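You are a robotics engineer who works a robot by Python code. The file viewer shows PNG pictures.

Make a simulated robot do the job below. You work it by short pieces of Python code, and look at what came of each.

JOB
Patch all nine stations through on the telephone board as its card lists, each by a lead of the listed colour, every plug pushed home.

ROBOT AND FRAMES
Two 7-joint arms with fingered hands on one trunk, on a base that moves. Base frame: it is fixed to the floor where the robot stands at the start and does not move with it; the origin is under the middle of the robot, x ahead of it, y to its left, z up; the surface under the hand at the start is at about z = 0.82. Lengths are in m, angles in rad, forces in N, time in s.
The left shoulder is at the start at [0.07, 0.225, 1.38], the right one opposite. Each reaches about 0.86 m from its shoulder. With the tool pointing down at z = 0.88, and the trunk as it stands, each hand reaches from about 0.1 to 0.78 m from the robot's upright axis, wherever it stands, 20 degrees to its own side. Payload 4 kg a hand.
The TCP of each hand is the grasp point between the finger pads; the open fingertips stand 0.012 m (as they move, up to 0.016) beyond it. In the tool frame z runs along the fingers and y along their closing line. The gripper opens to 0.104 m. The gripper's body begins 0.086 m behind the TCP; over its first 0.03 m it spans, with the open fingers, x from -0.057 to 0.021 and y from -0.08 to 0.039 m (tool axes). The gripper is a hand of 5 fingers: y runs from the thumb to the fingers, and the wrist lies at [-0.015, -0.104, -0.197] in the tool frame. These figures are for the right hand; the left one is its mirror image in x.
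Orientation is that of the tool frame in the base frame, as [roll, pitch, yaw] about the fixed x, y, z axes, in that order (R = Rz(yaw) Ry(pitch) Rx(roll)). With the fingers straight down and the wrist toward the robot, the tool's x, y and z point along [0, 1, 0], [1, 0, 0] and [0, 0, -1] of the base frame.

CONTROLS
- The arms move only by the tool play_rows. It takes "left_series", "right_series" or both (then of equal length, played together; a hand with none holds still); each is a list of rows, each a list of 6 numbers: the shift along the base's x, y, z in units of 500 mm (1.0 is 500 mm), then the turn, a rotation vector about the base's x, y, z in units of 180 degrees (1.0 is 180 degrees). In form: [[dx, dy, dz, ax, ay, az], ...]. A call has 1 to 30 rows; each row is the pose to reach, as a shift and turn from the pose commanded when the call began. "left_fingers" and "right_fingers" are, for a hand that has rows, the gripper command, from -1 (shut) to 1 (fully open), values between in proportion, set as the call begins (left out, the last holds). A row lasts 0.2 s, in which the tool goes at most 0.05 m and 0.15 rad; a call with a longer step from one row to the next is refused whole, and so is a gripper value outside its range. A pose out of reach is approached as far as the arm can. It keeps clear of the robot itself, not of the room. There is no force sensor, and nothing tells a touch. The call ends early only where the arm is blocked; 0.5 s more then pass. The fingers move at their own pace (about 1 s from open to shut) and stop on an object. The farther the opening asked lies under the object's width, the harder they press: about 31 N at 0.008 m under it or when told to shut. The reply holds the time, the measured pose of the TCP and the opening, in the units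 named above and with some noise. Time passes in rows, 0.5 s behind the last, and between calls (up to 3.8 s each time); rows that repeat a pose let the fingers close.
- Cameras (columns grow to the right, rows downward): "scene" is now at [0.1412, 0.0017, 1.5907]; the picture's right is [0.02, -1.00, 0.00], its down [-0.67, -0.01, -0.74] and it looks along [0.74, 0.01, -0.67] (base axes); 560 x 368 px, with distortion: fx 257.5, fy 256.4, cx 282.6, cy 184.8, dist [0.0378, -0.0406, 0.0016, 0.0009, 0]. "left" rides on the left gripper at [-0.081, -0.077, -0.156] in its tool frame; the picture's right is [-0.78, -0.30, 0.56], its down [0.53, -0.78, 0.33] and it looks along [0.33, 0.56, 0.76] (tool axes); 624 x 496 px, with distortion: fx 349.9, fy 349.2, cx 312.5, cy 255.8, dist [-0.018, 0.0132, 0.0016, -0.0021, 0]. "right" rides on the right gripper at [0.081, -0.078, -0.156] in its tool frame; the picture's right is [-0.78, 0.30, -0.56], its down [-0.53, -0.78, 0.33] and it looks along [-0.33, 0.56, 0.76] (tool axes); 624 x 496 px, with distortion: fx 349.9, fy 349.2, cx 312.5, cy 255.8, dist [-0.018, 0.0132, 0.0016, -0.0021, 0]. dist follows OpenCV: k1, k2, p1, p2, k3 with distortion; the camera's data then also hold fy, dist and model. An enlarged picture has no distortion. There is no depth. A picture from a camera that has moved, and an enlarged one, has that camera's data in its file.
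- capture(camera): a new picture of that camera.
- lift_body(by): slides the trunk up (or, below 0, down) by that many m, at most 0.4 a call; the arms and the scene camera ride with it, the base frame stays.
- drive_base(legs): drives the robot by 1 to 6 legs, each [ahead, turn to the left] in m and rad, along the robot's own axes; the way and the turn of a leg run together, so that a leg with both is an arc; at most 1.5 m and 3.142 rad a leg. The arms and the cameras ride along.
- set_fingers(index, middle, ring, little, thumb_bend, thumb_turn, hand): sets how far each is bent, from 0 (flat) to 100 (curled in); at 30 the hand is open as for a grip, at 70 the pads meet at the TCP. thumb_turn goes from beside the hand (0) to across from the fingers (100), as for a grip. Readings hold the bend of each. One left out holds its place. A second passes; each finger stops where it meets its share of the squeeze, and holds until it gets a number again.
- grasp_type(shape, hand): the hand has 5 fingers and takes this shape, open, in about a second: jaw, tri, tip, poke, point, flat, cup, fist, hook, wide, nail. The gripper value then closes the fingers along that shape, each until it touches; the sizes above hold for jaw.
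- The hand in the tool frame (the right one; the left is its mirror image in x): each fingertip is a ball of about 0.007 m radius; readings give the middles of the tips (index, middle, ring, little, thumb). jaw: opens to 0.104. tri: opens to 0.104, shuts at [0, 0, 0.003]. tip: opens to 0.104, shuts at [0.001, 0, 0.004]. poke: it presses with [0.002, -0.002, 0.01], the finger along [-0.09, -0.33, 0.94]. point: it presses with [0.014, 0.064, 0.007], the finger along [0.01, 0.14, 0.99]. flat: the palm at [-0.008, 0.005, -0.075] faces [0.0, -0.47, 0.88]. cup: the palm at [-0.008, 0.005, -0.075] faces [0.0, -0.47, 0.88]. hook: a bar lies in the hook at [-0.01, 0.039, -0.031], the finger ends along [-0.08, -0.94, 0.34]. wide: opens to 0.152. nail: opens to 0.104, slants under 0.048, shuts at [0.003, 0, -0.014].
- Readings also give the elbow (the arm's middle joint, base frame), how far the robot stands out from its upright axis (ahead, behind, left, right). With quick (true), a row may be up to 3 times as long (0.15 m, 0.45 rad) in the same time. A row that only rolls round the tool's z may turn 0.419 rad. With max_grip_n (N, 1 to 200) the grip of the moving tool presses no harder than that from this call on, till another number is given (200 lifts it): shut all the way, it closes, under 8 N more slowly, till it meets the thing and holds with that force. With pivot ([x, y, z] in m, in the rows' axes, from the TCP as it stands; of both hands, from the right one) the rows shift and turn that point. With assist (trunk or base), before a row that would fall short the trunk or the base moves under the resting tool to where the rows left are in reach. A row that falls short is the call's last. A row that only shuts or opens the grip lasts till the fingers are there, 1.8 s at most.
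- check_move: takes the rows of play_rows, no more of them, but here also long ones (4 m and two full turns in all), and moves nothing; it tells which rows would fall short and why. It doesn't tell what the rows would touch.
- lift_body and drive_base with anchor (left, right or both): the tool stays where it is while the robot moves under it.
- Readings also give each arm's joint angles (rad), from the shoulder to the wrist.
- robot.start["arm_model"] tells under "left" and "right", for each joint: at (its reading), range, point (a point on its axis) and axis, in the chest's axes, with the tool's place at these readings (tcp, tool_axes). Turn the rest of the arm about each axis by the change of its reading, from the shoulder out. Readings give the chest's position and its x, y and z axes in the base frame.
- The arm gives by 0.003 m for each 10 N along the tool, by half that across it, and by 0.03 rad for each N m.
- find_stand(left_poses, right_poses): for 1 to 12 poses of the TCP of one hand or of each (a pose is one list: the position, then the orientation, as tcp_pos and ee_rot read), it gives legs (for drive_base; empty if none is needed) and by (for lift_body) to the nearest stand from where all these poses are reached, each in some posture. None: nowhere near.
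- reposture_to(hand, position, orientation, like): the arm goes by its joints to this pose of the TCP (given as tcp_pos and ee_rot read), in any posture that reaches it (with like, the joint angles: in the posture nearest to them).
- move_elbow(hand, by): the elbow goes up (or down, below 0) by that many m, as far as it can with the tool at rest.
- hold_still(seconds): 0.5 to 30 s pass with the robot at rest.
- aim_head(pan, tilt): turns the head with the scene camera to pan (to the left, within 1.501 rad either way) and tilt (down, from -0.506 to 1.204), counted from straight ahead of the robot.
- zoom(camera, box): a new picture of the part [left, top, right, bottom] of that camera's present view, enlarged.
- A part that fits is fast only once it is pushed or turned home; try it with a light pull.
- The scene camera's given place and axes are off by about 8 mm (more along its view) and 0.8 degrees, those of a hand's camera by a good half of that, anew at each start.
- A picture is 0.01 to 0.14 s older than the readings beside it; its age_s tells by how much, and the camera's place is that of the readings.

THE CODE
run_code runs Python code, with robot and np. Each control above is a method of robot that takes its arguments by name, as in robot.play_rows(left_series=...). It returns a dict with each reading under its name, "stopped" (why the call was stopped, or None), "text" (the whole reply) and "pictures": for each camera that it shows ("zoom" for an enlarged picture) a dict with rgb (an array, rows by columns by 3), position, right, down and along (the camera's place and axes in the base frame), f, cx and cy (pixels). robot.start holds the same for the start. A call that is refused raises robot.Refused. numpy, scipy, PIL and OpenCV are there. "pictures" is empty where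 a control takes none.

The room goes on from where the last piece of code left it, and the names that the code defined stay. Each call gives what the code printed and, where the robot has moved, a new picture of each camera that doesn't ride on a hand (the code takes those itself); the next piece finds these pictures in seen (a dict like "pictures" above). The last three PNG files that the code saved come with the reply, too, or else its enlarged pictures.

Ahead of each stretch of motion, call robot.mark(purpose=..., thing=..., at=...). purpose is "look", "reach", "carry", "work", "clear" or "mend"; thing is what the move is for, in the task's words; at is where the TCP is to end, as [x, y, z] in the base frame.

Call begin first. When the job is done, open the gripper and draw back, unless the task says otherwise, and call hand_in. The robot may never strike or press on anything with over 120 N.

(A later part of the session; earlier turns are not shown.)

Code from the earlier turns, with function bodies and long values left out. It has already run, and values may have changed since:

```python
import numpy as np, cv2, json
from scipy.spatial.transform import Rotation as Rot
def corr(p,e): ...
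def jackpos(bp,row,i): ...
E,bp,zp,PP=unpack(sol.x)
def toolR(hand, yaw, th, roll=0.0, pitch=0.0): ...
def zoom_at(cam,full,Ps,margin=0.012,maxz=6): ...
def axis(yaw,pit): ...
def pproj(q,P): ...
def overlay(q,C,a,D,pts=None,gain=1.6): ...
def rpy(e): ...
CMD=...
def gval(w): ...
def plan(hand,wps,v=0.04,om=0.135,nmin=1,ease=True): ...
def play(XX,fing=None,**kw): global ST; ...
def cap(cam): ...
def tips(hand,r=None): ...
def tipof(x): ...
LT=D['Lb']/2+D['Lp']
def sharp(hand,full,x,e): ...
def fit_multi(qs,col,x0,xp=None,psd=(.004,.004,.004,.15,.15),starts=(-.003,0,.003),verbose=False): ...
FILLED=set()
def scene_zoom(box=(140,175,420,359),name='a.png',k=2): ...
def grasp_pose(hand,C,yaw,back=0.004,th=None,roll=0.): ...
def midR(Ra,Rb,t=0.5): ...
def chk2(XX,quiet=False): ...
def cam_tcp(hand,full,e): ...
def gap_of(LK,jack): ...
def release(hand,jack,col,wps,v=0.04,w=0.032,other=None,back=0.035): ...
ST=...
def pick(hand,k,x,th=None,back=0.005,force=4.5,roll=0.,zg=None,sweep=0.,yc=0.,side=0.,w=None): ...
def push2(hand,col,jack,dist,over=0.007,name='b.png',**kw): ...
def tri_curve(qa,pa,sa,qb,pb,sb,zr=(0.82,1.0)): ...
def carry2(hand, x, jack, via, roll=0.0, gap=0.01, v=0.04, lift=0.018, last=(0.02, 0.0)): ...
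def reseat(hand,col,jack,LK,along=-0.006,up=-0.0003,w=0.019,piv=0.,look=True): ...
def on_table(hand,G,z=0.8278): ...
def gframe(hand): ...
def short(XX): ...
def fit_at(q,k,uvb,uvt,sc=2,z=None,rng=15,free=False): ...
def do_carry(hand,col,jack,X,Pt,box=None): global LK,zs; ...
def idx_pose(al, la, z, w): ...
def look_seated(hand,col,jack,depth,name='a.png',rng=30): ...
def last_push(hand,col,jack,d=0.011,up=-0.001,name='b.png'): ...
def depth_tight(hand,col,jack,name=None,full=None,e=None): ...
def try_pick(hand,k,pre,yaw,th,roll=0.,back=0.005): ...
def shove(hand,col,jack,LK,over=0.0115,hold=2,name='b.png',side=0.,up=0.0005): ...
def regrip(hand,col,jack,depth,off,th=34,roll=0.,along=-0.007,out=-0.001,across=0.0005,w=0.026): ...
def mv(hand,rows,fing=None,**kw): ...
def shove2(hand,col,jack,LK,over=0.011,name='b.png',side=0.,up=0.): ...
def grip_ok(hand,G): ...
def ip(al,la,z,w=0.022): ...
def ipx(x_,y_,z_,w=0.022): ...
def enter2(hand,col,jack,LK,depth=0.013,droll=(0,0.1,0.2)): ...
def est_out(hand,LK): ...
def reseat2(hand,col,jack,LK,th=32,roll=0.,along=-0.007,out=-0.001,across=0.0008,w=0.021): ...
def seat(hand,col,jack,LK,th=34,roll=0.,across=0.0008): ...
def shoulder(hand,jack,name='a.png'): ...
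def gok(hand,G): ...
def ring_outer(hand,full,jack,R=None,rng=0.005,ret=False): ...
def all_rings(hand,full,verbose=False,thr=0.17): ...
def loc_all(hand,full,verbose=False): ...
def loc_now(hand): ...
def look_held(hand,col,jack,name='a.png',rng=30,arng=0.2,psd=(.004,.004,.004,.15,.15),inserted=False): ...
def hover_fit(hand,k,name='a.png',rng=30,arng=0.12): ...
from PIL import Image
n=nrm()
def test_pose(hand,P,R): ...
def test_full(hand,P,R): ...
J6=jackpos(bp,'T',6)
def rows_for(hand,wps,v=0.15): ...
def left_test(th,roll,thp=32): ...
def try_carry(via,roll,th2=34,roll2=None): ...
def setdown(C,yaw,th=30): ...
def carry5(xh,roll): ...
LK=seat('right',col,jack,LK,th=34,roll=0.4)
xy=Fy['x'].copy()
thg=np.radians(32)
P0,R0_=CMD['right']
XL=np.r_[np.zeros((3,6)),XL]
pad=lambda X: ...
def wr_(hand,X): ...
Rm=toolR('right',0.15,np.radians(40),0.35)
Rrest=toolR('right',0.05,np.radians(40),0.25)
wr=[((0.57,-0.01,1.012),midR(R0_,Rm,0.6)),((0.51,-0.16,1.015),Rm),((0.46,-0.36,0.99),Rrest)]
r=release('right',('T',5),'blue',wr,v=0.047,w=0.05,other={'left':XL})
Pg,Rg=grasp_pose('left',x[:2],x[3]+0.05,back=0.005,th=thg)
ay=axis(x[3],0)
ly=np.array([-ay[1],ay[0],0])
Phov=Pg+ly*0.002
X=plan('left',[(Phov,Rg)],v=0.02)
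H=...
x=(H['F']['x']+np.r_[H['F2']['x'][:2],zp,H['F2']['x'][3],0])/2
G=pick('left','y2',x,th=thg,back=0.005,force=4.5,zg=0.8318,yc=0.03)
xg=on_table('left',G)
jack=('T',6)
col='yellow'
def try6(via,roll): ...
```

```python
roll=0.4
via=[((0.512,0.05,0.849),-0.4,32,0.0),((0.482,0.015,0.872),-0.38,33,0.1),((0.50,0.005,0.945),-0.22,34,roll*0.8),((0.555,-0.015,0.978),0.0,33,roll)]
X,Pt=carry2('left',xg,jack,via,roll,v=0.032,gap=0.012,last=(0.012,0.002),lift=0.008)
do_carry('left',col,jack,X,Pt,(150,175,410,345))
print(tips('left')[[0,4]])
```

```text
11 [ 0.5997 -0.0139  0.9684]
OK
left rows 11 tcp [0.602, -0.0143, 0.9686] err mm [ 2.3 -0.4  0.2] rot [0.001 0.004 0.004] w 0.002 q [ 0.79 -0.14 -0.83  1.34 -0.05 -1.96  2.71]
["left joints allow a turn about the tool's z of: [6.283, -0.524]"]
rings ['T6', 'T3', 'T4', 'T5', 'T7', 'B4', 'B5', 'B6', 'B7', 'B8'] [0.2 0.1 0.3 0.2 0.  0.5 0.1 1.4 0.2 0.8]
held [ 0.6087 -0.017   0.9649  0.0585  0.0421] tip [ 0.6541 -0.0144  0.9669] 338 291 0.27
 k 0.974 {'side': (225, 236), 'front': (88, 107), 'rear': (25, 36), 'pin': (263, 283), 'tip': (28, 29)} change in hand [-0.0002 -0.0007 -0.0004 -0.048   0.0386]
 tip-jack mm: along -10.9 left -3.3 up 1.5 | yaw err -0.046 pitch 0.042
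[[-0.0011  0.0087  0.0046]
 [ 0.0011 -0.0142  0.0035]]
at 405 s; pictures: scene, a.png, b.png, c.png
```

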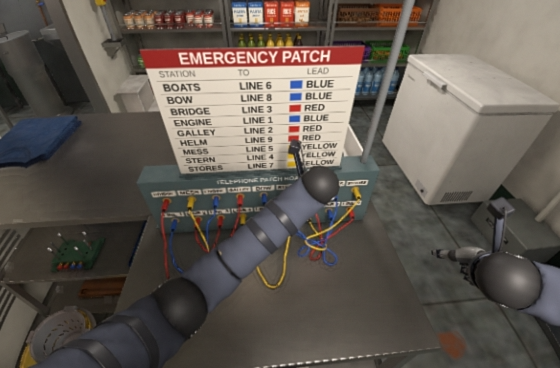

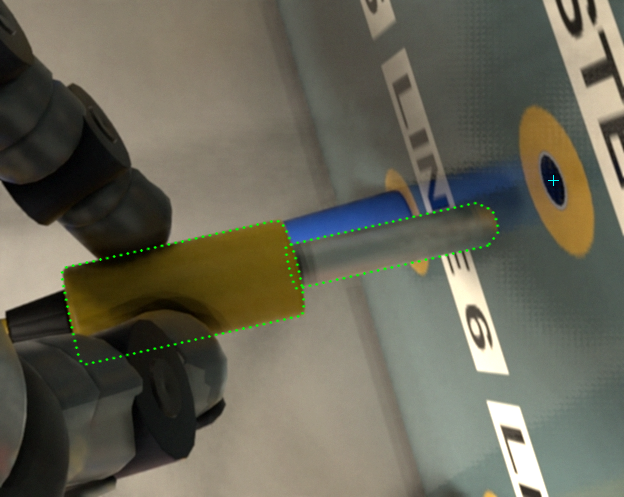

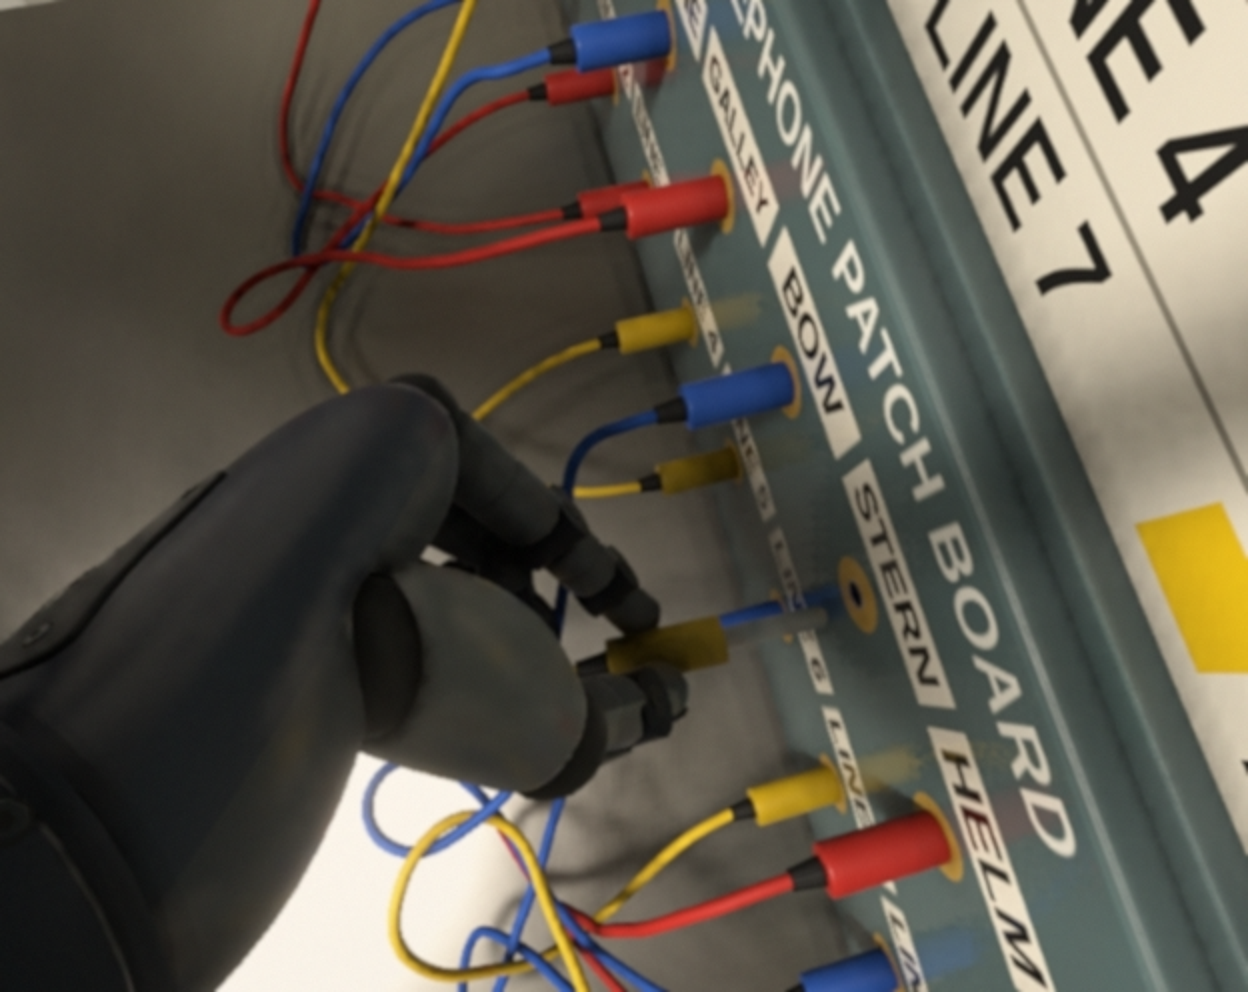

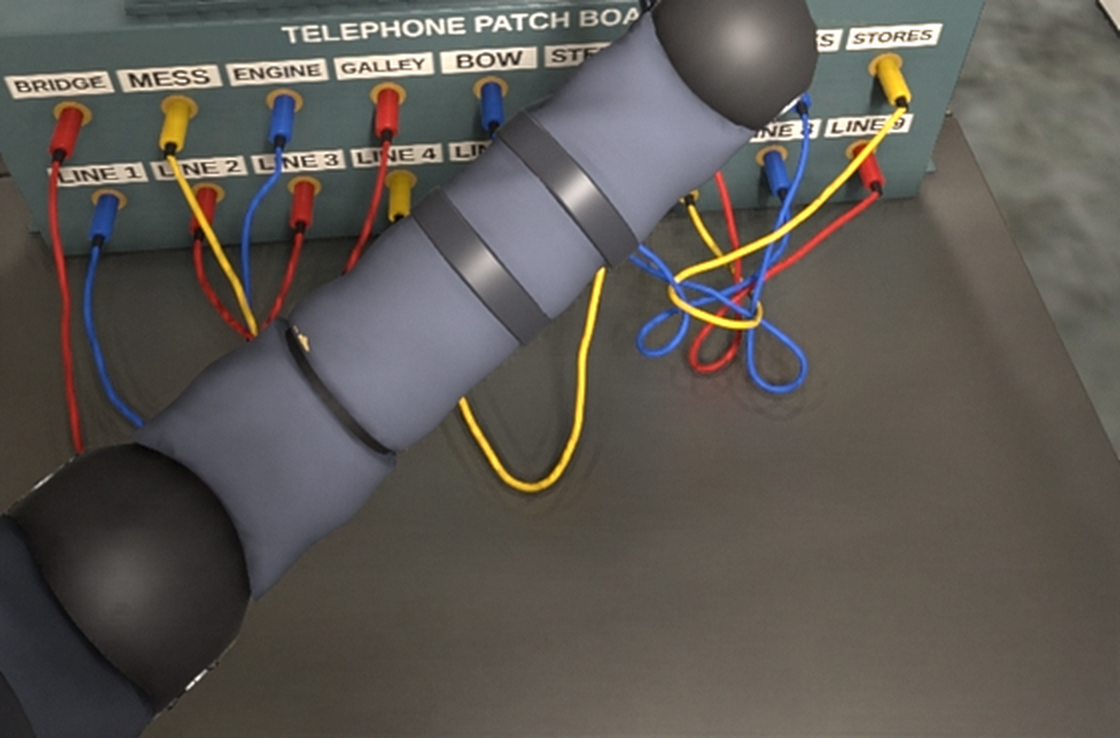

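```python
def padchk(L,hand):
    P=cam_tcp(hand,L['full'],L['e']); R=rpy(ST[hand+'_ee_rot']); xm=L['F']['x']; a=axis(*xm[3:5])
    for t in tips(hand)[[0,4]]:
        d=P+R@t-xm[:3]; pp=d-a*(d@a); print('  pad along %.1f'%(d@a*1e3),'perp',(pp*1e3).round(1),round(np.linalg.norm(pp)*1e3,1))
padchk(LK,'left')
L2=look_held('left',col,jack,rng=20,arng=0.1,psd=(.006,.006,.006,.2,.2)); padchk(L2,'left')
qs=sharp('left',L2['full'],L2['F']['x'],L2['e'])
F=fit_multi(qs,col,L2['F']['x'],psd=(.008,.008,.008,.2,.2),starts=(-.003,0,.002,.004,.006),verbose=True)
print(F['sd'])
ims=[overlay(q_,F['x'][:3],axis(*F['x'][3:5]),F['D'],None,1.8) for q_ in qs]
Image.fromarray(np.concatenate(ims,1)).resize((1872,745),Image.LANCZOS).save('b.png')
Image.fromarray(np.concatenate([np.clip(q_['rgb']*1.7,0,255).astype(np.uint8) for q_ in qs],1)).resize((1872,745),Image.LANCZOS).save('c.png')
```

```text
pad along -5.1 perp [-0.6 10.6 -1.4] 10.7
  pad along -5.1 perp [  0.3 -10.7   7.3] 12.9
rings ['T6', 'T3', 'T4', 'T5', 'T7', 'B4', 'B5', 'B6', 'B7', 'B8'] [0.2 0.1 0.3 0.1 0.  0.7 0.1 1.4 0.2 0.8]
held [ 0.6087 -0.0171  0.9649  0.0588  0.0417] tip [ 0.6541 -0.0144  0.9668] 346 281 0.28
 k 0.975 {'side': (232, 243), 'front': (89, 107), 'rear': (25, 36), 'pin': (260, 275), 'tip': (21, 28)} change in hand [-0.     -0.     -0.      0.0003 -0.0005]
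 tip-jack mm: along -10.9 left -3.3 up 1.5 | yaw err -0.046 pitch 0.042
  pad along -5.1 perp [-0.6 10.6 -1.4] 10.7
  pad along -5.1 perp [  0.3 -10.7   7.3] 12.9
-0.003 [ 0.6087 -0.017   0.965   0.0584  0.0405] tip [ 0.6541 -0.0144  0.9668] 345 290 0.26
   k 0.974 {'side': (230, 237), 'front': (90, 107), 'rear': (25, 36), 'pin': (267, 281), 'tip': (23, 29)} 196.8
0 [ 0.6087 -0.017   0.965   0.0584  0.0405] tip [ 0.6541 -0.0144  0.9668] 345 290 0.27
   k 0.974 {'side': (230, 237), 'front': (90, 107), 'rear': (25, 36), 'pin': (267, 281), 'tip': (23, 29)} 197.0
0.002 [ 0.6087 -0.017   0.965   0.0584  0.0405] tip [ 0.6541 -0.0144  0.9668] 345 290 0.27
   k 0.974 {'side': (230, 237), 'front': (90, 107), 'rear': (25, 36), 'pin': (267, 281), 'tip': (23, 29)} 197.0
0.004 [ 0.6087 -0.017   0.965   0.0584  0.0405] tip [ 0.6541 -0.0144  0.9668] 345 290 0.27
   k 0.974 {'side': (230, 237), 'front': (90, 107), 'rear': (25, 36), 'pin': (267, 281), 'tip': (23, 29)} 196.9
0.006 [ 0.6087 -0.017   0.965   0.0578  0.0454] tip [ 0.6541 -0.0144  0.9671] 350 260 0.24
   k 0.9726 {'side': (227, 233), 'front': (98, 99), 'rear': (25, 27), 'pin': (260, 278), 'tip': (0, 1)} 171.4
[0.     0.     0.0001 0.0004 0.0021 0.0012]
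at 405 s; pictures: a.png, b.png, c.png
```

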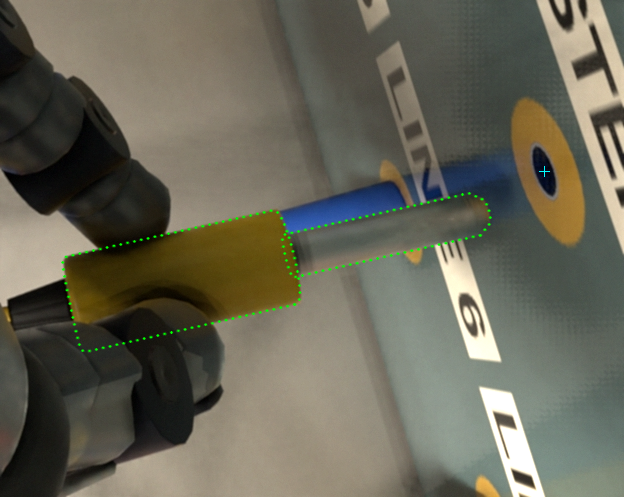

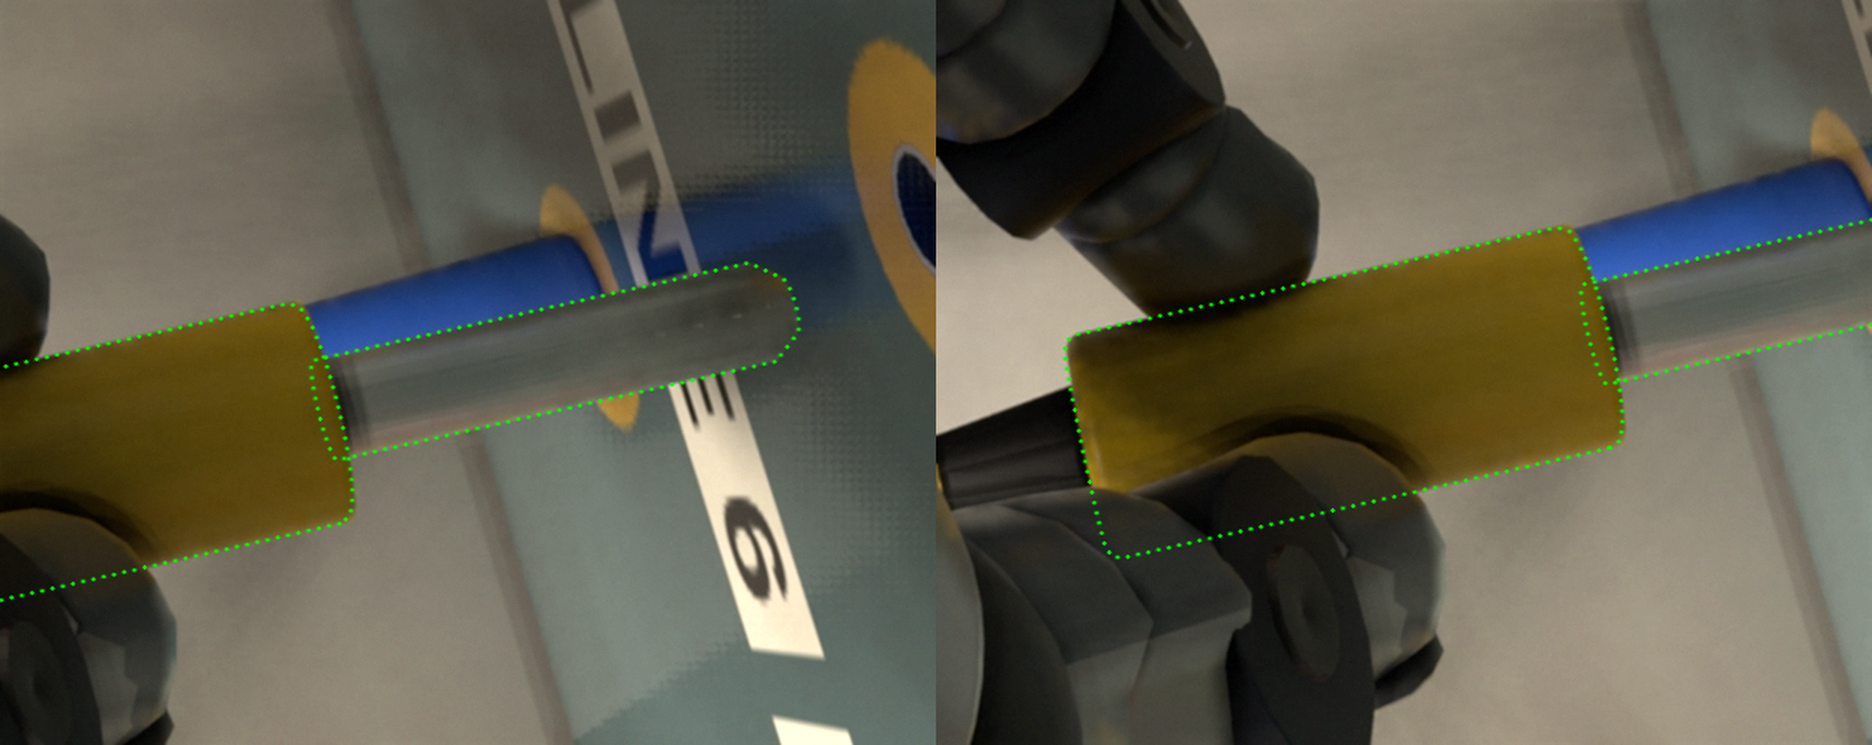

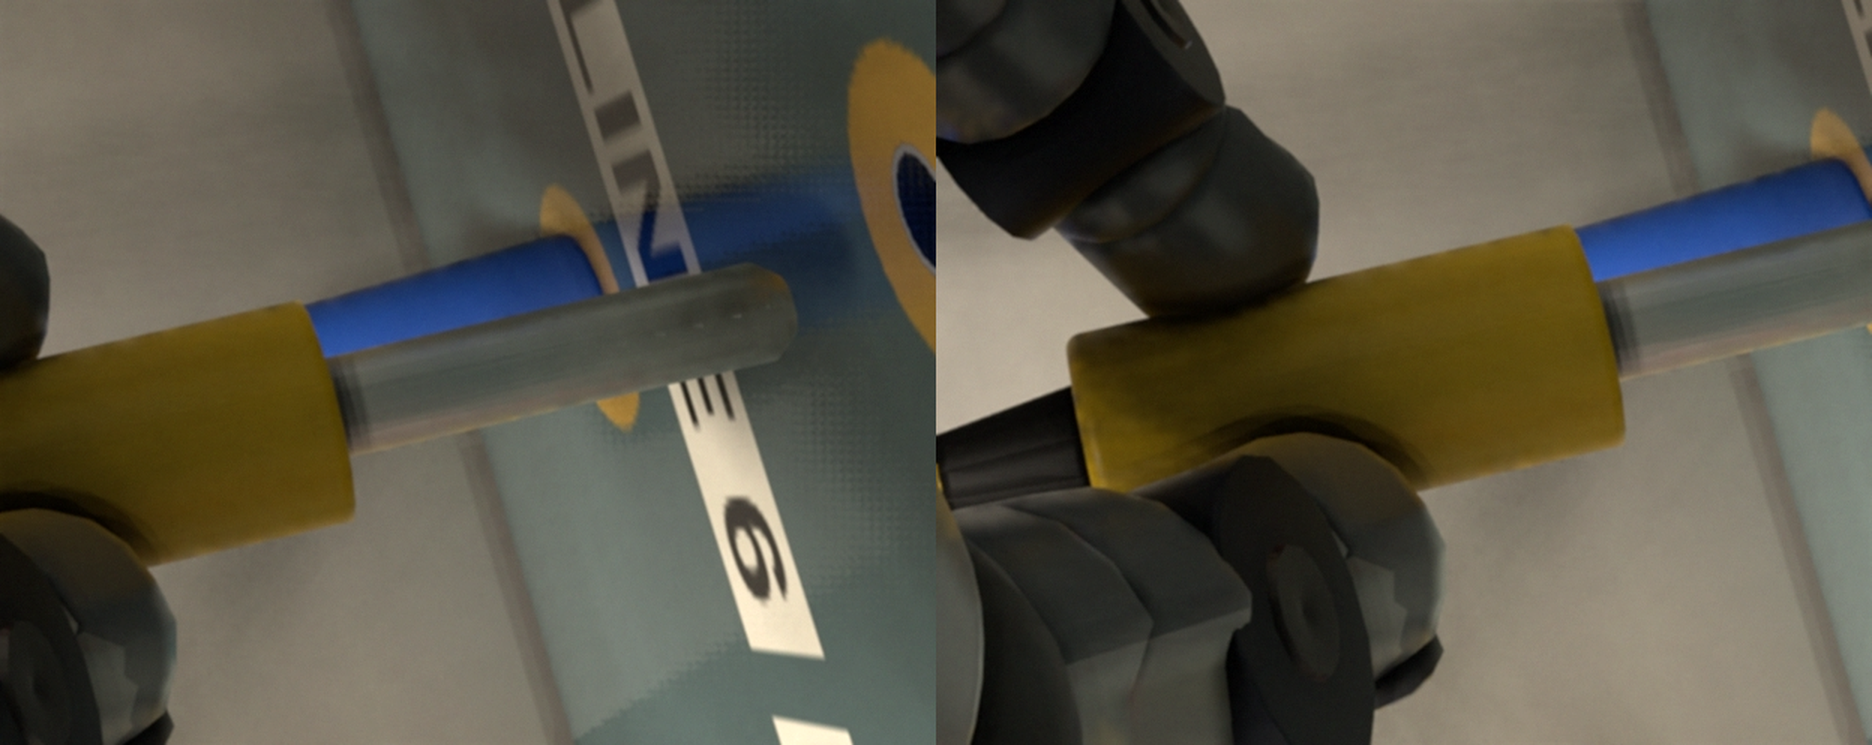

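```python
LK=L2; LK['F']['x']=LK['F']['x']+np.r_[0,0,-0.0006,0,0]
LK=seat('left',col,jack,LK,th=34,roll=0.35)
print(gap_of(LK,jack))
```

```text
OK
extra roll 0
left rows 4 tcp [0.6235, -0.0101, 0.9704] err mm [0.3 0.5 0.6] rot [-0.004 -0.001  0.   ] w 0.0022 q [ 0.91 -0.12 -0.88  1.19  0.11 -1.92  2.79]
["left joints allow a turn about the tool's z of: [6.283, -0.524]"]
rings ['T3', 'T4', 'T5', 'T6', 'T7', 'B4', 'B5', 'B6', 'B7'] [0.5 0.6 0.3 0.6 0.2 0.6 0.5 0.2 0.6]
seen tcp [ 0.6239 -0.0108  0.9699] -CMD mm [ 0.7 -0.2  0.2] 9
in jack [ 0.6299 -0.0135  0.9643  0.1002  0.0643] tip [ 0.6751 -0.0089  0.9672] 351 207 0.23
{'side': (222, 227), 'front': (96, 107), 'rear': (33, 37), 'pin': (207, 215), 'tip': (0, 0)}
 depth 10.6; pads mid: along -3.4 left -0.0 up 3.4 | nominal vs jack axis: across 1.5 out 2.8
OK
left rows 4 tcp [0.6218, -0.0132, 0.9672] err mm [ 1.3 -0.2  0.9] rot [-0.003  0.002 -0.001] w 0.0196 q [ 0.92 -0.07 -1.03  1.26  0.14 -1.89  2.83]
["left joints allow a turn about the tool's z of: [6.283, -0.524]"]
rings ['T3', 'T4', 'T5', 'T7', 'B4', 'B5', 'B6', 'B7'] [0.2 0.3 0.1 0.2 0.6 0.2 1.  0. ]
seen tcp [ 0.6217 -0.0131  0.967 ] -CMD mm [ 1.1 -0.   0.6] 8
in jack [ 0.63   -0.0134  0.9642  0.0997  0.0501] tip [ 0.6752 -0.0089  0.9665] 460 175 0.26
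{'side': (328, 373), 'front': (93, 104), 'rear': (39, 50), 'pin': (175, 186), 'tip': (0, 0)}
 depth 10.7; pads mid: along -5.9 left -0.0 up -0.8 | nominal vs jack axis: across 0.8 out -0.7
[[ 0.0001  0.0181  0.0044]
 [ 0.0002 -0.018   0.0044]]
OK
left rows 12 tcp [0.6419, -0.0137, 0.9678] err mm [-0.2 -1.4  0.9] rot [-0.004  0.002  0.004] w 0.0062 q [ 1.1  -0.03 -1.26  1.16  0.43 -1.78  2.97]
["left joints allow a turn about the tool's z of: [3.142, -0.524]"]
[[-0.0008  0.0113  0.0037]
 [-0.0005 -0.0102  0.0016]]
rings ['T3', 'T4', 'T5', 'T6', 'T7', 'B4', 'B5', 'B7'] [0.4 0.4 0.5 0.8 0.4 0.4 0.1 0.3]
seen tcp [ 0.641  -0.014   0.9681] -CMD mm [-1.1 -1.7  1.2] 8
in jack [ 0.649  -0.0112  0.9653  0.0854  0.0498] tip [ 0.6943 -0.0073  0.9676] 314 0 0.41
{'side': (195, 268), 'front': (89, 103), 'rear': (30, 37), 'pin': (0, 0), 'tip': (0, 0)}
 depth 29.8; pads mid: along -6.2 left -2.1 up 0.9 | nominal vs jack axis: across -2.4 out -0.7
('T', 6) depth 29.83 [ 0.6489 -0.0112  0.9652  0.0933  0.0027] {'side': (179, 267), 'front': (93, 98), 'rear': (5, 6), 'pin': (0, 0), 'tip': (0, 0)}
0.029849168352779086
at 412 s; pictures: scene, a.png, b.png
```

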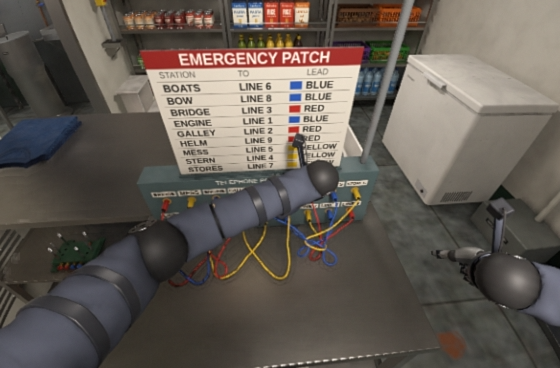

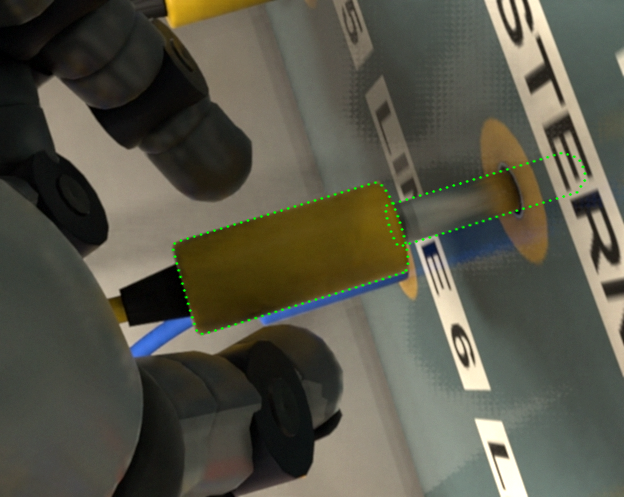

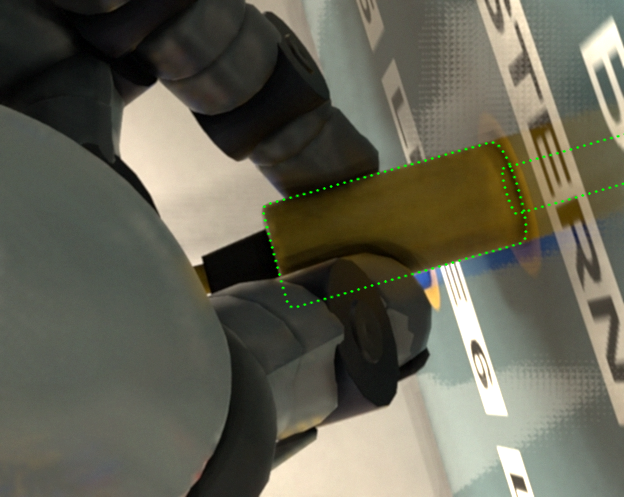

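```python
shoulder('left',jack,'a.png')
PAIRS={1:(3,'red'),2:(5,'yellow'),3:(1,'blue'),4:(2,'red'),5:(8,'blue'),6:(4,'yellow'),7:(9,'red'),8:(6,'blue'),9:(7,'yellow')}
JC={}
for t_,(b_,c_) in PAIRS.items(): JC[('T',t_)]=c_; JC[('B',b_)]=c_
fl=cap('left'); e,ro=loc_all('left',fl); qf=corr(fl,E['left']+e)
Image.fromarray(np.clip(fl['rgb']*1.2,0,255).astype(np.uint8)).resize((1248,992)).save('b.png')
for j,c_ in JC.items():
    u=pproj(qf,jackpos(bp,*j)-n*0.016)
    if 25<u[0]<600 and 25<u[1]<470:
        try: depth_tight('left',c_,j,None,fl,e)
        except Exception as ex: print(j,'ERR',ex)
```

```text
rings ['T3', 'T4', 'T5', 'T6', 'T7', 'B4', 'B5', 'B7'] [0.3 0.6 0.5 1.2 0.5 0.3 0.1 0.3]
('B', 3) depth 29.70 [0.6282 0.1851 0.8803 0.1051 0.0001] {'side': (24, 26), 'front': (0, 0), 'rear': (10, 10), 'pin': (0, 0), 'tip': (0, 0)}
('B', 5) depth 29.89 [0.6421 0.054  0.8803 0.1048 0.0015] {'side': (192, 198), 'front': (70, 71), 'rear': (0, 0), 'pin': (0, 0), 'tip': (0, 0)}
('T', 3) depth 29.73 [0.6282 0.1848 0.9653 0.1069 0.0039] {'side': (280, 337), 'front': (78, 97), 'rear': (12, 17), 'pin': (0, 0), 'tip': (0, 0)}
('T', 4) depth 29.66 [ 0.635   0.1194  0.9655  0.1012 -0.001 ] {'side': (309, 337), 'front': (78, 94), 'rear': (11, 12), 'pin': (0, 0), 'tip': (0, 0)}
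('B', 2) depth 29.85 [0.6214 0.251  0.8801 0.1013 0.0054] {'side': (249, 249), 'front': (66, 67), 'rear': (19, 20), 'pin': (0, 0), 'tip': (0, 0)}
('T', 5) depth 30.00 [0.6422 0.0539 0.9648 0.1085 0.0105] {'side': (341, 367), 'front': (84, 101), 'rear': (6, 15), 'pin': (0, 0), 'tip': (0, 0)}
('T', 6) depth 29.83 [ 0.6489 -0.0112  0.9652  0.0925  0.0031] {'side': (185, 270), 'front': (91, 98), 'rear': (5, 6), 'pin': (0, 0), 'tip': (0, 0)}
('B', 4) depth 29.83 [ 0.6352  0.1197  0.8806  0.103  -0.0053] {'side': (244, 274), 'front': (62, 72), 'rear': (11, 20), 'pin': (0, 0), 'tip': (0, 0)}
('T', 7) depth 29.65 [ 0.6556 -0.0769  0.966   0.1003 -0.0029] {'side': (393, 401), 'front': (91, 123), 'rear': (8, 19), 'pin': (0, 0), 'tip': (0, 0)}
('B', 6) depth 29.83 [ 0.649  -0.0117  0.8804  0.105   0.0004] {'side': (4, 4), 'front': (21, 21), 'rear': (0, 0), 'pin': (0, 0), 'tip': (0, 0)}
('B', 7) depth 29.75 [ 0.6558 -0.0773  0.8808  0.1051 -0.0037] {'side': (279, 329), 'front': (80, 86), 'rear': (10, 20), 'pin': (0, 0), 'tip': (0, 0)}
at 412 s; pictures: a.png, b.png
```

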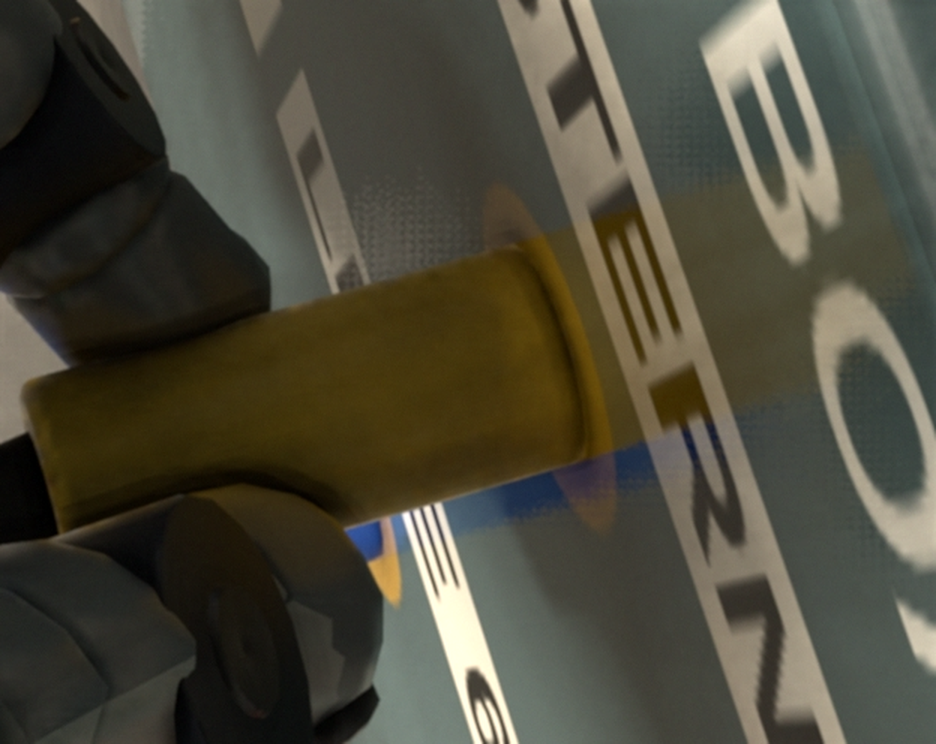

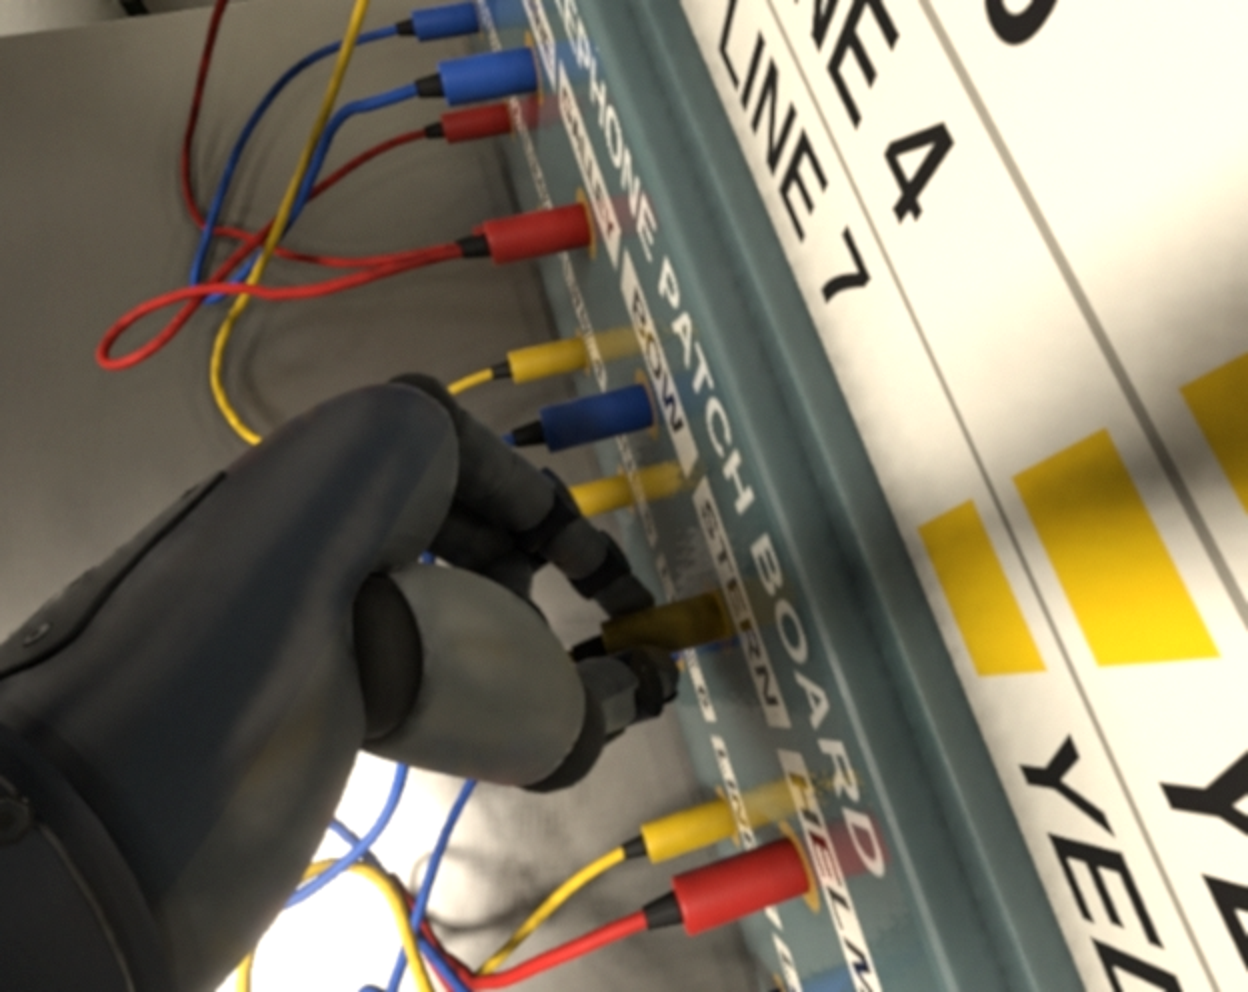

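```python
P0,R0_=CMD['left']
Rm=toolR('left',-0.1,np.radians(40),0.35); Rrest=toolR('left',-0.05,np.radians(40),0.25)
wl=[((0.575,0.04,1.015),midR(R0_,Rm,0.6)),((0.51,0.17,1.02),Rm),((0.45,0.36,1.0),Rrest)]
X=plan('left',[(P0-R0_[:,2]*0.035,R0_)]+wl,v=0.045); X=np.r_[np.zeros((1,6)),X]
Pabs=P0+X[:,:3]; Rabs=[Rot.from_rotvec(v_).as_matrix()@R0_ for v_ in X[:,3:]]
print(Pabs.round(3))
if chk2({'left':X}):
    FILLED.add(('T',6)); k1=5
    robot.mark(purpose='clear',thing='yellow plug in STERN',at=Pabs[-1].tolist())
    play({'left':X[:k1]},{'left':gval(0.03)})
    fl=cap('left'); e,ro=loc_all('left',fl); qf=corr(fl,E['left']+e)
    Image.fromarray(np.clip(fl['rgb']*1.2,0,255).astype(np.uint8)).resize((1248,992)).save('b.png')
    for j,c_ in JC.items():
        u=pproj(qf,jackpos(bp,*j)-n*0.016)
        if 20<u[0]<604 and 15<u[1]<480:
            try: depth_tight('left',c_,j,None,fl,e)
            except Exception as ex: print(j,'ERR',ex)
    P1,R1=CMD['left']
    X2=np.array([np.r_[p-P1,Rot.from_matrix(r_@R1.T).as_rotvec()] for p,r_ in zip(Pabs[k1:],Rabs[k1:])])
    XX={'left':X2,'right':np.zeros((len(X2),6))}
    if chk2(XX): play(XX,{'left':1,'right':1})
    zs=scene_zoom((135,165,385,330),'c.png',2)
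```

```text
[[ 0.642 -0.012  0.967]
 [ 0.629 -0.008  0.987]
 [ 0.6    0.012  1.007]
 [ 0.574  0.042  1.015]
 [ 0.552  0.077  1.018]
 [ 0.534  0.113  1.019]
 [ 0.518  0.151  1.02 ]
 [ 0.503  0.189  1.02 ]
 [ 0.488  0.227  1.018]
 [ 0.475  0.266  1.014]
 [ 0.464  0.305  1.009]
 [ 0.454  0.344  1.003]
 [ 0.45   0.36   1.   ]]
OK
left rows 5 tcp [0.5527, 0.077, 1.0177] err mm [0.9 0.4 0.1] rot [-0.001  0.002 -0.   ] w 0.0284 q [ 1.01  0.38 -1.23  1.91  0.44 -1.99  3.  ]
["left joints allow a turn about the tool's z of: [2.967, 0.0]"]
rings ['T2', 'T3', 'T4', 'T5', 'T6'] [0.1 0.4 0.6 0.4 0.5]
('T', 1) depth 29.75 [ 0.6144  0.3163  0.9656  0.1008 -0.0026] {'side': (119, 254), 'front': (77, 80), 'rear': (9, 28), 'pin': (0, 0), 'tip': (0, 0)}
('B', 3) depth 29.76 [0.6282 0.1853 0.8805 0.1005 0.001 ] {'side': (202, 224), 'front': (60, 60), 'rear': (10, 20), 'pin': (0, 0), 'tip': (0, 0)}
('T', 2) depth 29.88 [0.6214 0.2506 0.9654 0.1049 0.0013] {'side': (220, 261), 'front': (67, 78), 'rear': (15, 29), 'pin': (0, 0), 'tip': (0, 0)}
('B', 5) depth 29.74 [0.642  0.054  0.8805 0.1144 0.0005] {'side': (187, 230), 'front': (35, 52), 'rear': (24, 24), 'pin': (0, 0), 'tip': (0, 0)}
('T', 3) depth 29.70 [0.6282 0.1849 0.9656 0.1043 0.0056] {'side': (270, 285), 'front': (77, 79), 'rear': (30, 30), 'pin': (0, 0), 'tip': (0, 0)}
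('B', 1) depth 29.79 [ 0.6145  0.3164  0.8804  0.1023 -0.0015] {'side': (180, 185), 'front': (30, 30), 'rear': (18, 18), 'pin': (0, 0), 'tip': (0, 0)}
('T', 4) depth 29.63 [0.6349 0.1198 0.9656 0.0994 0.002 ] {'side': (233, 291), 'front': (80, 84), 'rear': (31, 32), 'pin': (0, 0), 'tip': (0, 0)}
('B', 2) depth 29.71 [ 0.6213  0.251   0.8806  0.0962 -0.0028] {'side': (163, 206), 'front': (58, 58), 'rear': (10, 20), 'pin': (0, 0), 'tip': (0, 0)}
('T', 5) depth 29.90 [0.6421 0.0538 0.9654 0.1171 0.0021] {'side': (282, 307), 'front': (81, 92), 'rear': (35, 35), 'pin': (0, 0), 'tip': (0, 0)}
('T', 6) depth 29.69 [ 0.6487 -0.0111  0.9655  0.101   0.0065] {'side': (281, 325), 'front': (50, 91), 'rear': (29, 29), 'pin': (0, 0), 'tip': (0, 0)}
('B', 4) depth 29.70 [0.635  0.1198 0.8805 0.1046 0.0012] {'side': (206, 235), 'front': (32, 63), 'rear': (16, 20), 'pin': (0, 0), 'tip': (0, 0)}
('B', 6) depth 29.64 [ 0.6488 -0.0118  0.8806  0.1145 -0.0003] {'side': (231, 254), 'front': (72, 74), 'rear': (23, 25), 'pin': (0, 0), 'tip': (0, 0)}
('B', 7) depth 29.70 [ 0.6557 -0.0772  0.8807  0.1094  0.0001] {'side': (216, 262), 'front': (71, 84), 'rear': (19, 30), 'pin': (0, 0), 'tip': (0, 0)}
OK
left rows 8 tcp [0.4522, 0.3611, 1.0006] err mm [2.2 1.1 0.6] rot [-0.     0.001  0.001] w 0.0999 q [ 0.7   1.38 -1.12  2.37  0.44 -1.48  2.93]
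right rows 8 tcp [0.4598, -0.3617, 0.9893] err mm [-0.2 -1.7 -0.7] rot [-0.     0.     0.002] w 0.098 q [ 0.69  1.35 -1.13  2.33  0.41 -1.47  2.92]
["left joints allow a turn about the tool's z of: [2.269, -0.175]", "right joints allow a turn about the tool's z of: [0.873, -2.269]"]
at 417 s; pictures: scene, b.png, c.png
```

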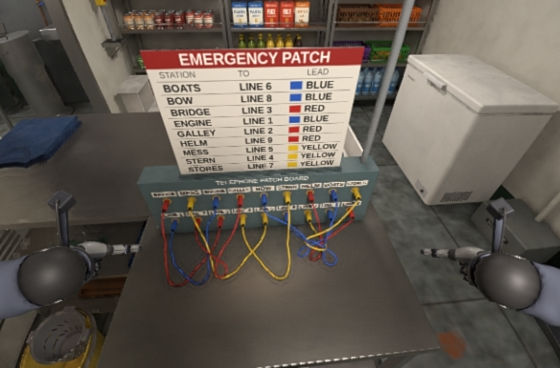

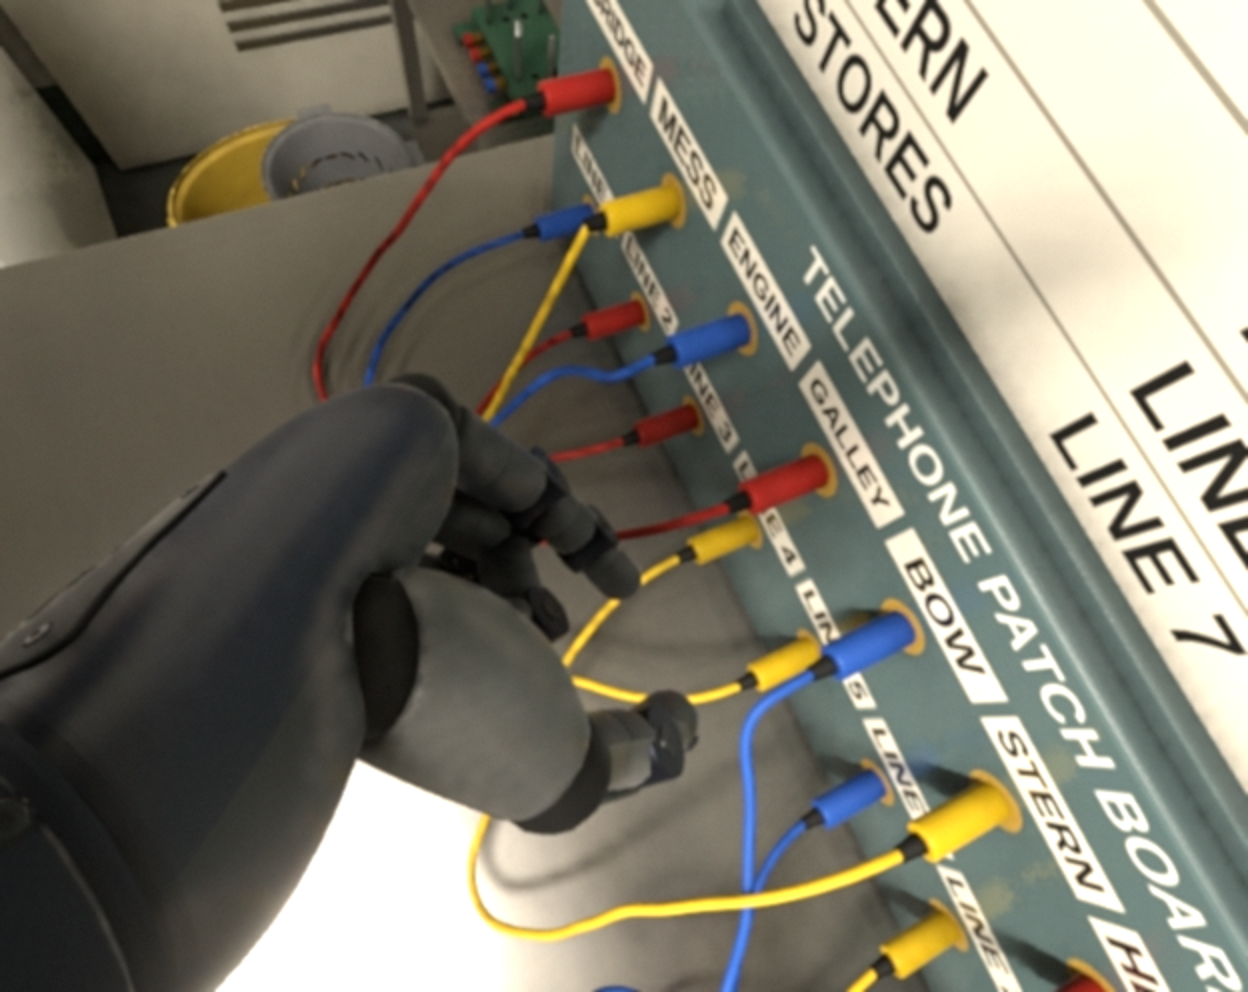

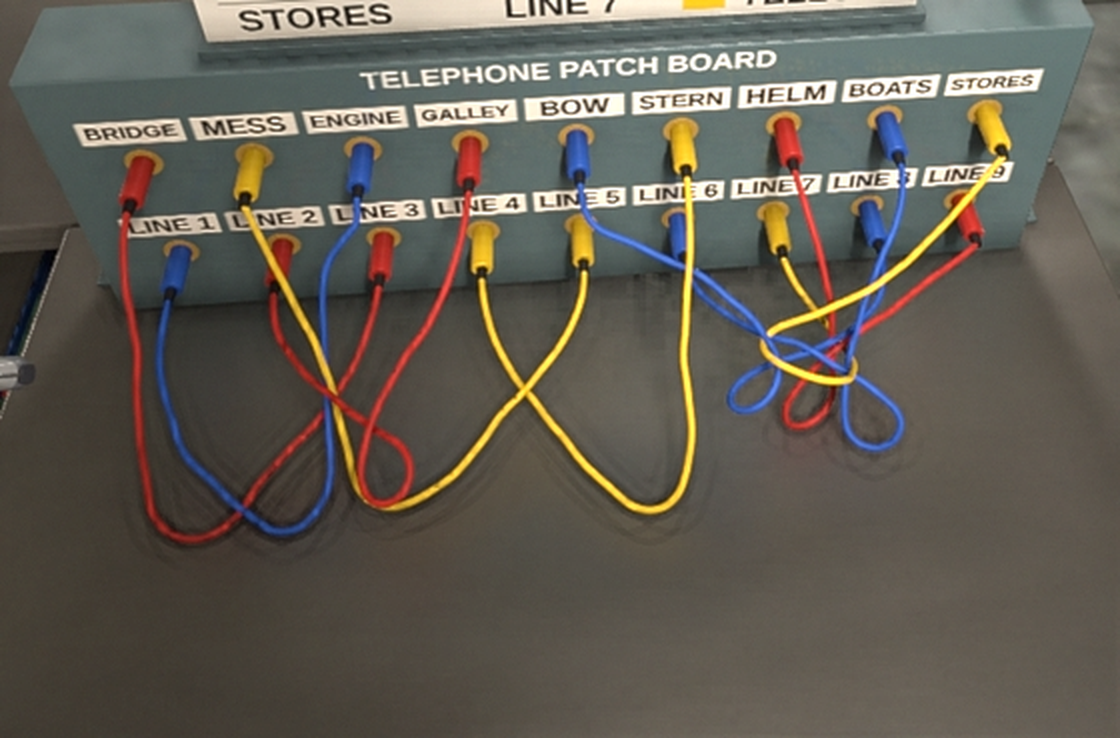

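```python
z=robot.zoom(camera='scene',box=[135,40,375,180])['pictures']['zoom']; Image.fromarray(z['rgb']).resize((z['rgb'].shape[1]*2,z['rgb'].shape[0]*2),Image.LANCZOS).save('a.png')
zs=scene_zoom((280,212,362,272),'b.png',2)
zs2=scene_zoom((298,178,372,227),'c.png',2)
fs=cap('scene')
for j,c_ in sorted(JC.items()):
    J=jackpos(bp,*j); x0=np.r_[J+n*(0.0295-LT),bp[3],0]
    try:
        q=corr(zoom_at('scene',fs,[J,J-n*0.032],0.02),E['scene'])
        F=fit_multi([q],c_,x0,xp=x0,starts=(0,),psd=(.01,.001,.0002,.004,.004))
        print(j,c_,'%.1f'%((tipof(F['x'])-J)@n*1e3),F['parts'])
    except Exception as ex: print(j,'ERR',ex)
```

```text
('B', 1) blue 29.8 {'side': (37, 37), 'front': (12, 12), 'rear': (4, 4), 'pin': (0, 0), 'tip': (0, 0)}
('B', 2) red 29.8 {'side': (30, 34), 'front': (11, 11), 'rear': (2, 2), 'pin': (0, 0), 'tip': (0, 0)}
('B', 3) red 29.7 {'side': (34, 34), 'front': (12, 12), 'rear': (5, 5), 'pin': (0, 0), 'tip': (0, 0)}
('B', 4) yellow 29.7 {'side': (32, 34), 'front': (11, 11), 'rear': (5, 5), 'pin': (0, 0), 'tip': (0, 0)}
('B', 5) yellow 30.0 {'side': (31, 31), 'front': (8, 8), 'rear': (4, 4), 'pin': (0, 0), 'tip': (0, 0)}
('B', 6) blue 29.6 {'side': (18, 21), 'front': (10, 11), 'rear': (1, 3), 'pin': (0, 0), 'tip': (0, 0)}
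('B', 7) yellow 29.8 {'side': (32, 33), 'front': (11, 11), 'rear': (4, 4), 'pin': (0, 0), 'tip': (0, 0)}
('B', 8) blue 29.6 {'side': (33, 34), 'front': (11, 11), 'rear': (3, 4), 'pin': (0, 0), 'tip': (0, 0)}
('B', 9) red 29.9 {'side': (26, 28), 'front': (10, 10), 'rear': (4, 4), 'pin': (0, 0), 'tip': (0, 0)}
('T', 1) red 29.9 {'side': (39, 39), 'front': (12, 12), 'rear': (5, 5), 'pin': (0, 0), 'tip': (0, 0)}
('T', 2) yellow 30.0 {'side': (38, 38), 'front': (12, 12), 'rear': (5, 5), 'pin': (0, 0), 'tip': (0, 0)}
('T', 3) blue 29.7 {'side': (36, 36), 'front': (12, 12), 'rear': (6, 6), 'pin': (0, 0), 'tip': (0, 0)}
('T', 4) red 29.7 {'side': (32, 34), 'front': (12, 12), 'rear': (6, 6), 'pin': (0, 0), 'tip': (0, 0)}
('T', 5) blue 29.8 {'side': (34, 34), 'front': (12, 12), 'rear': (4, 4), 'pin': (0, 0), 'tip': (0, 0)}
('T', 6) yellow 29.8 {'side': (32, 34), 'front': (12, 12), 'rear': (5, 5), 'pin': (0, 0), 'tip': (0, 0)}
('T', 7) red 29.7 {'side': (33, 34), 'front': (11, 11), 'rear': (4, 4), 'pin': (0, 0), 'tip': (0, 0)}
('T', 8) blue 29.7 {'side': (34, 35), 'front': (12, 12), 'rear': (4, 4), 'pin': (0, 0), 'tip': (0, 0)}
('T', 9) yellow 30.1 {'side': (34, 35), 'front': (12, 12), 'rear': (5, 5), 'pin': (0, 0), 'tip': (0, 0)}
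at 426 s; pictures: a.png, b.png, c.png
```

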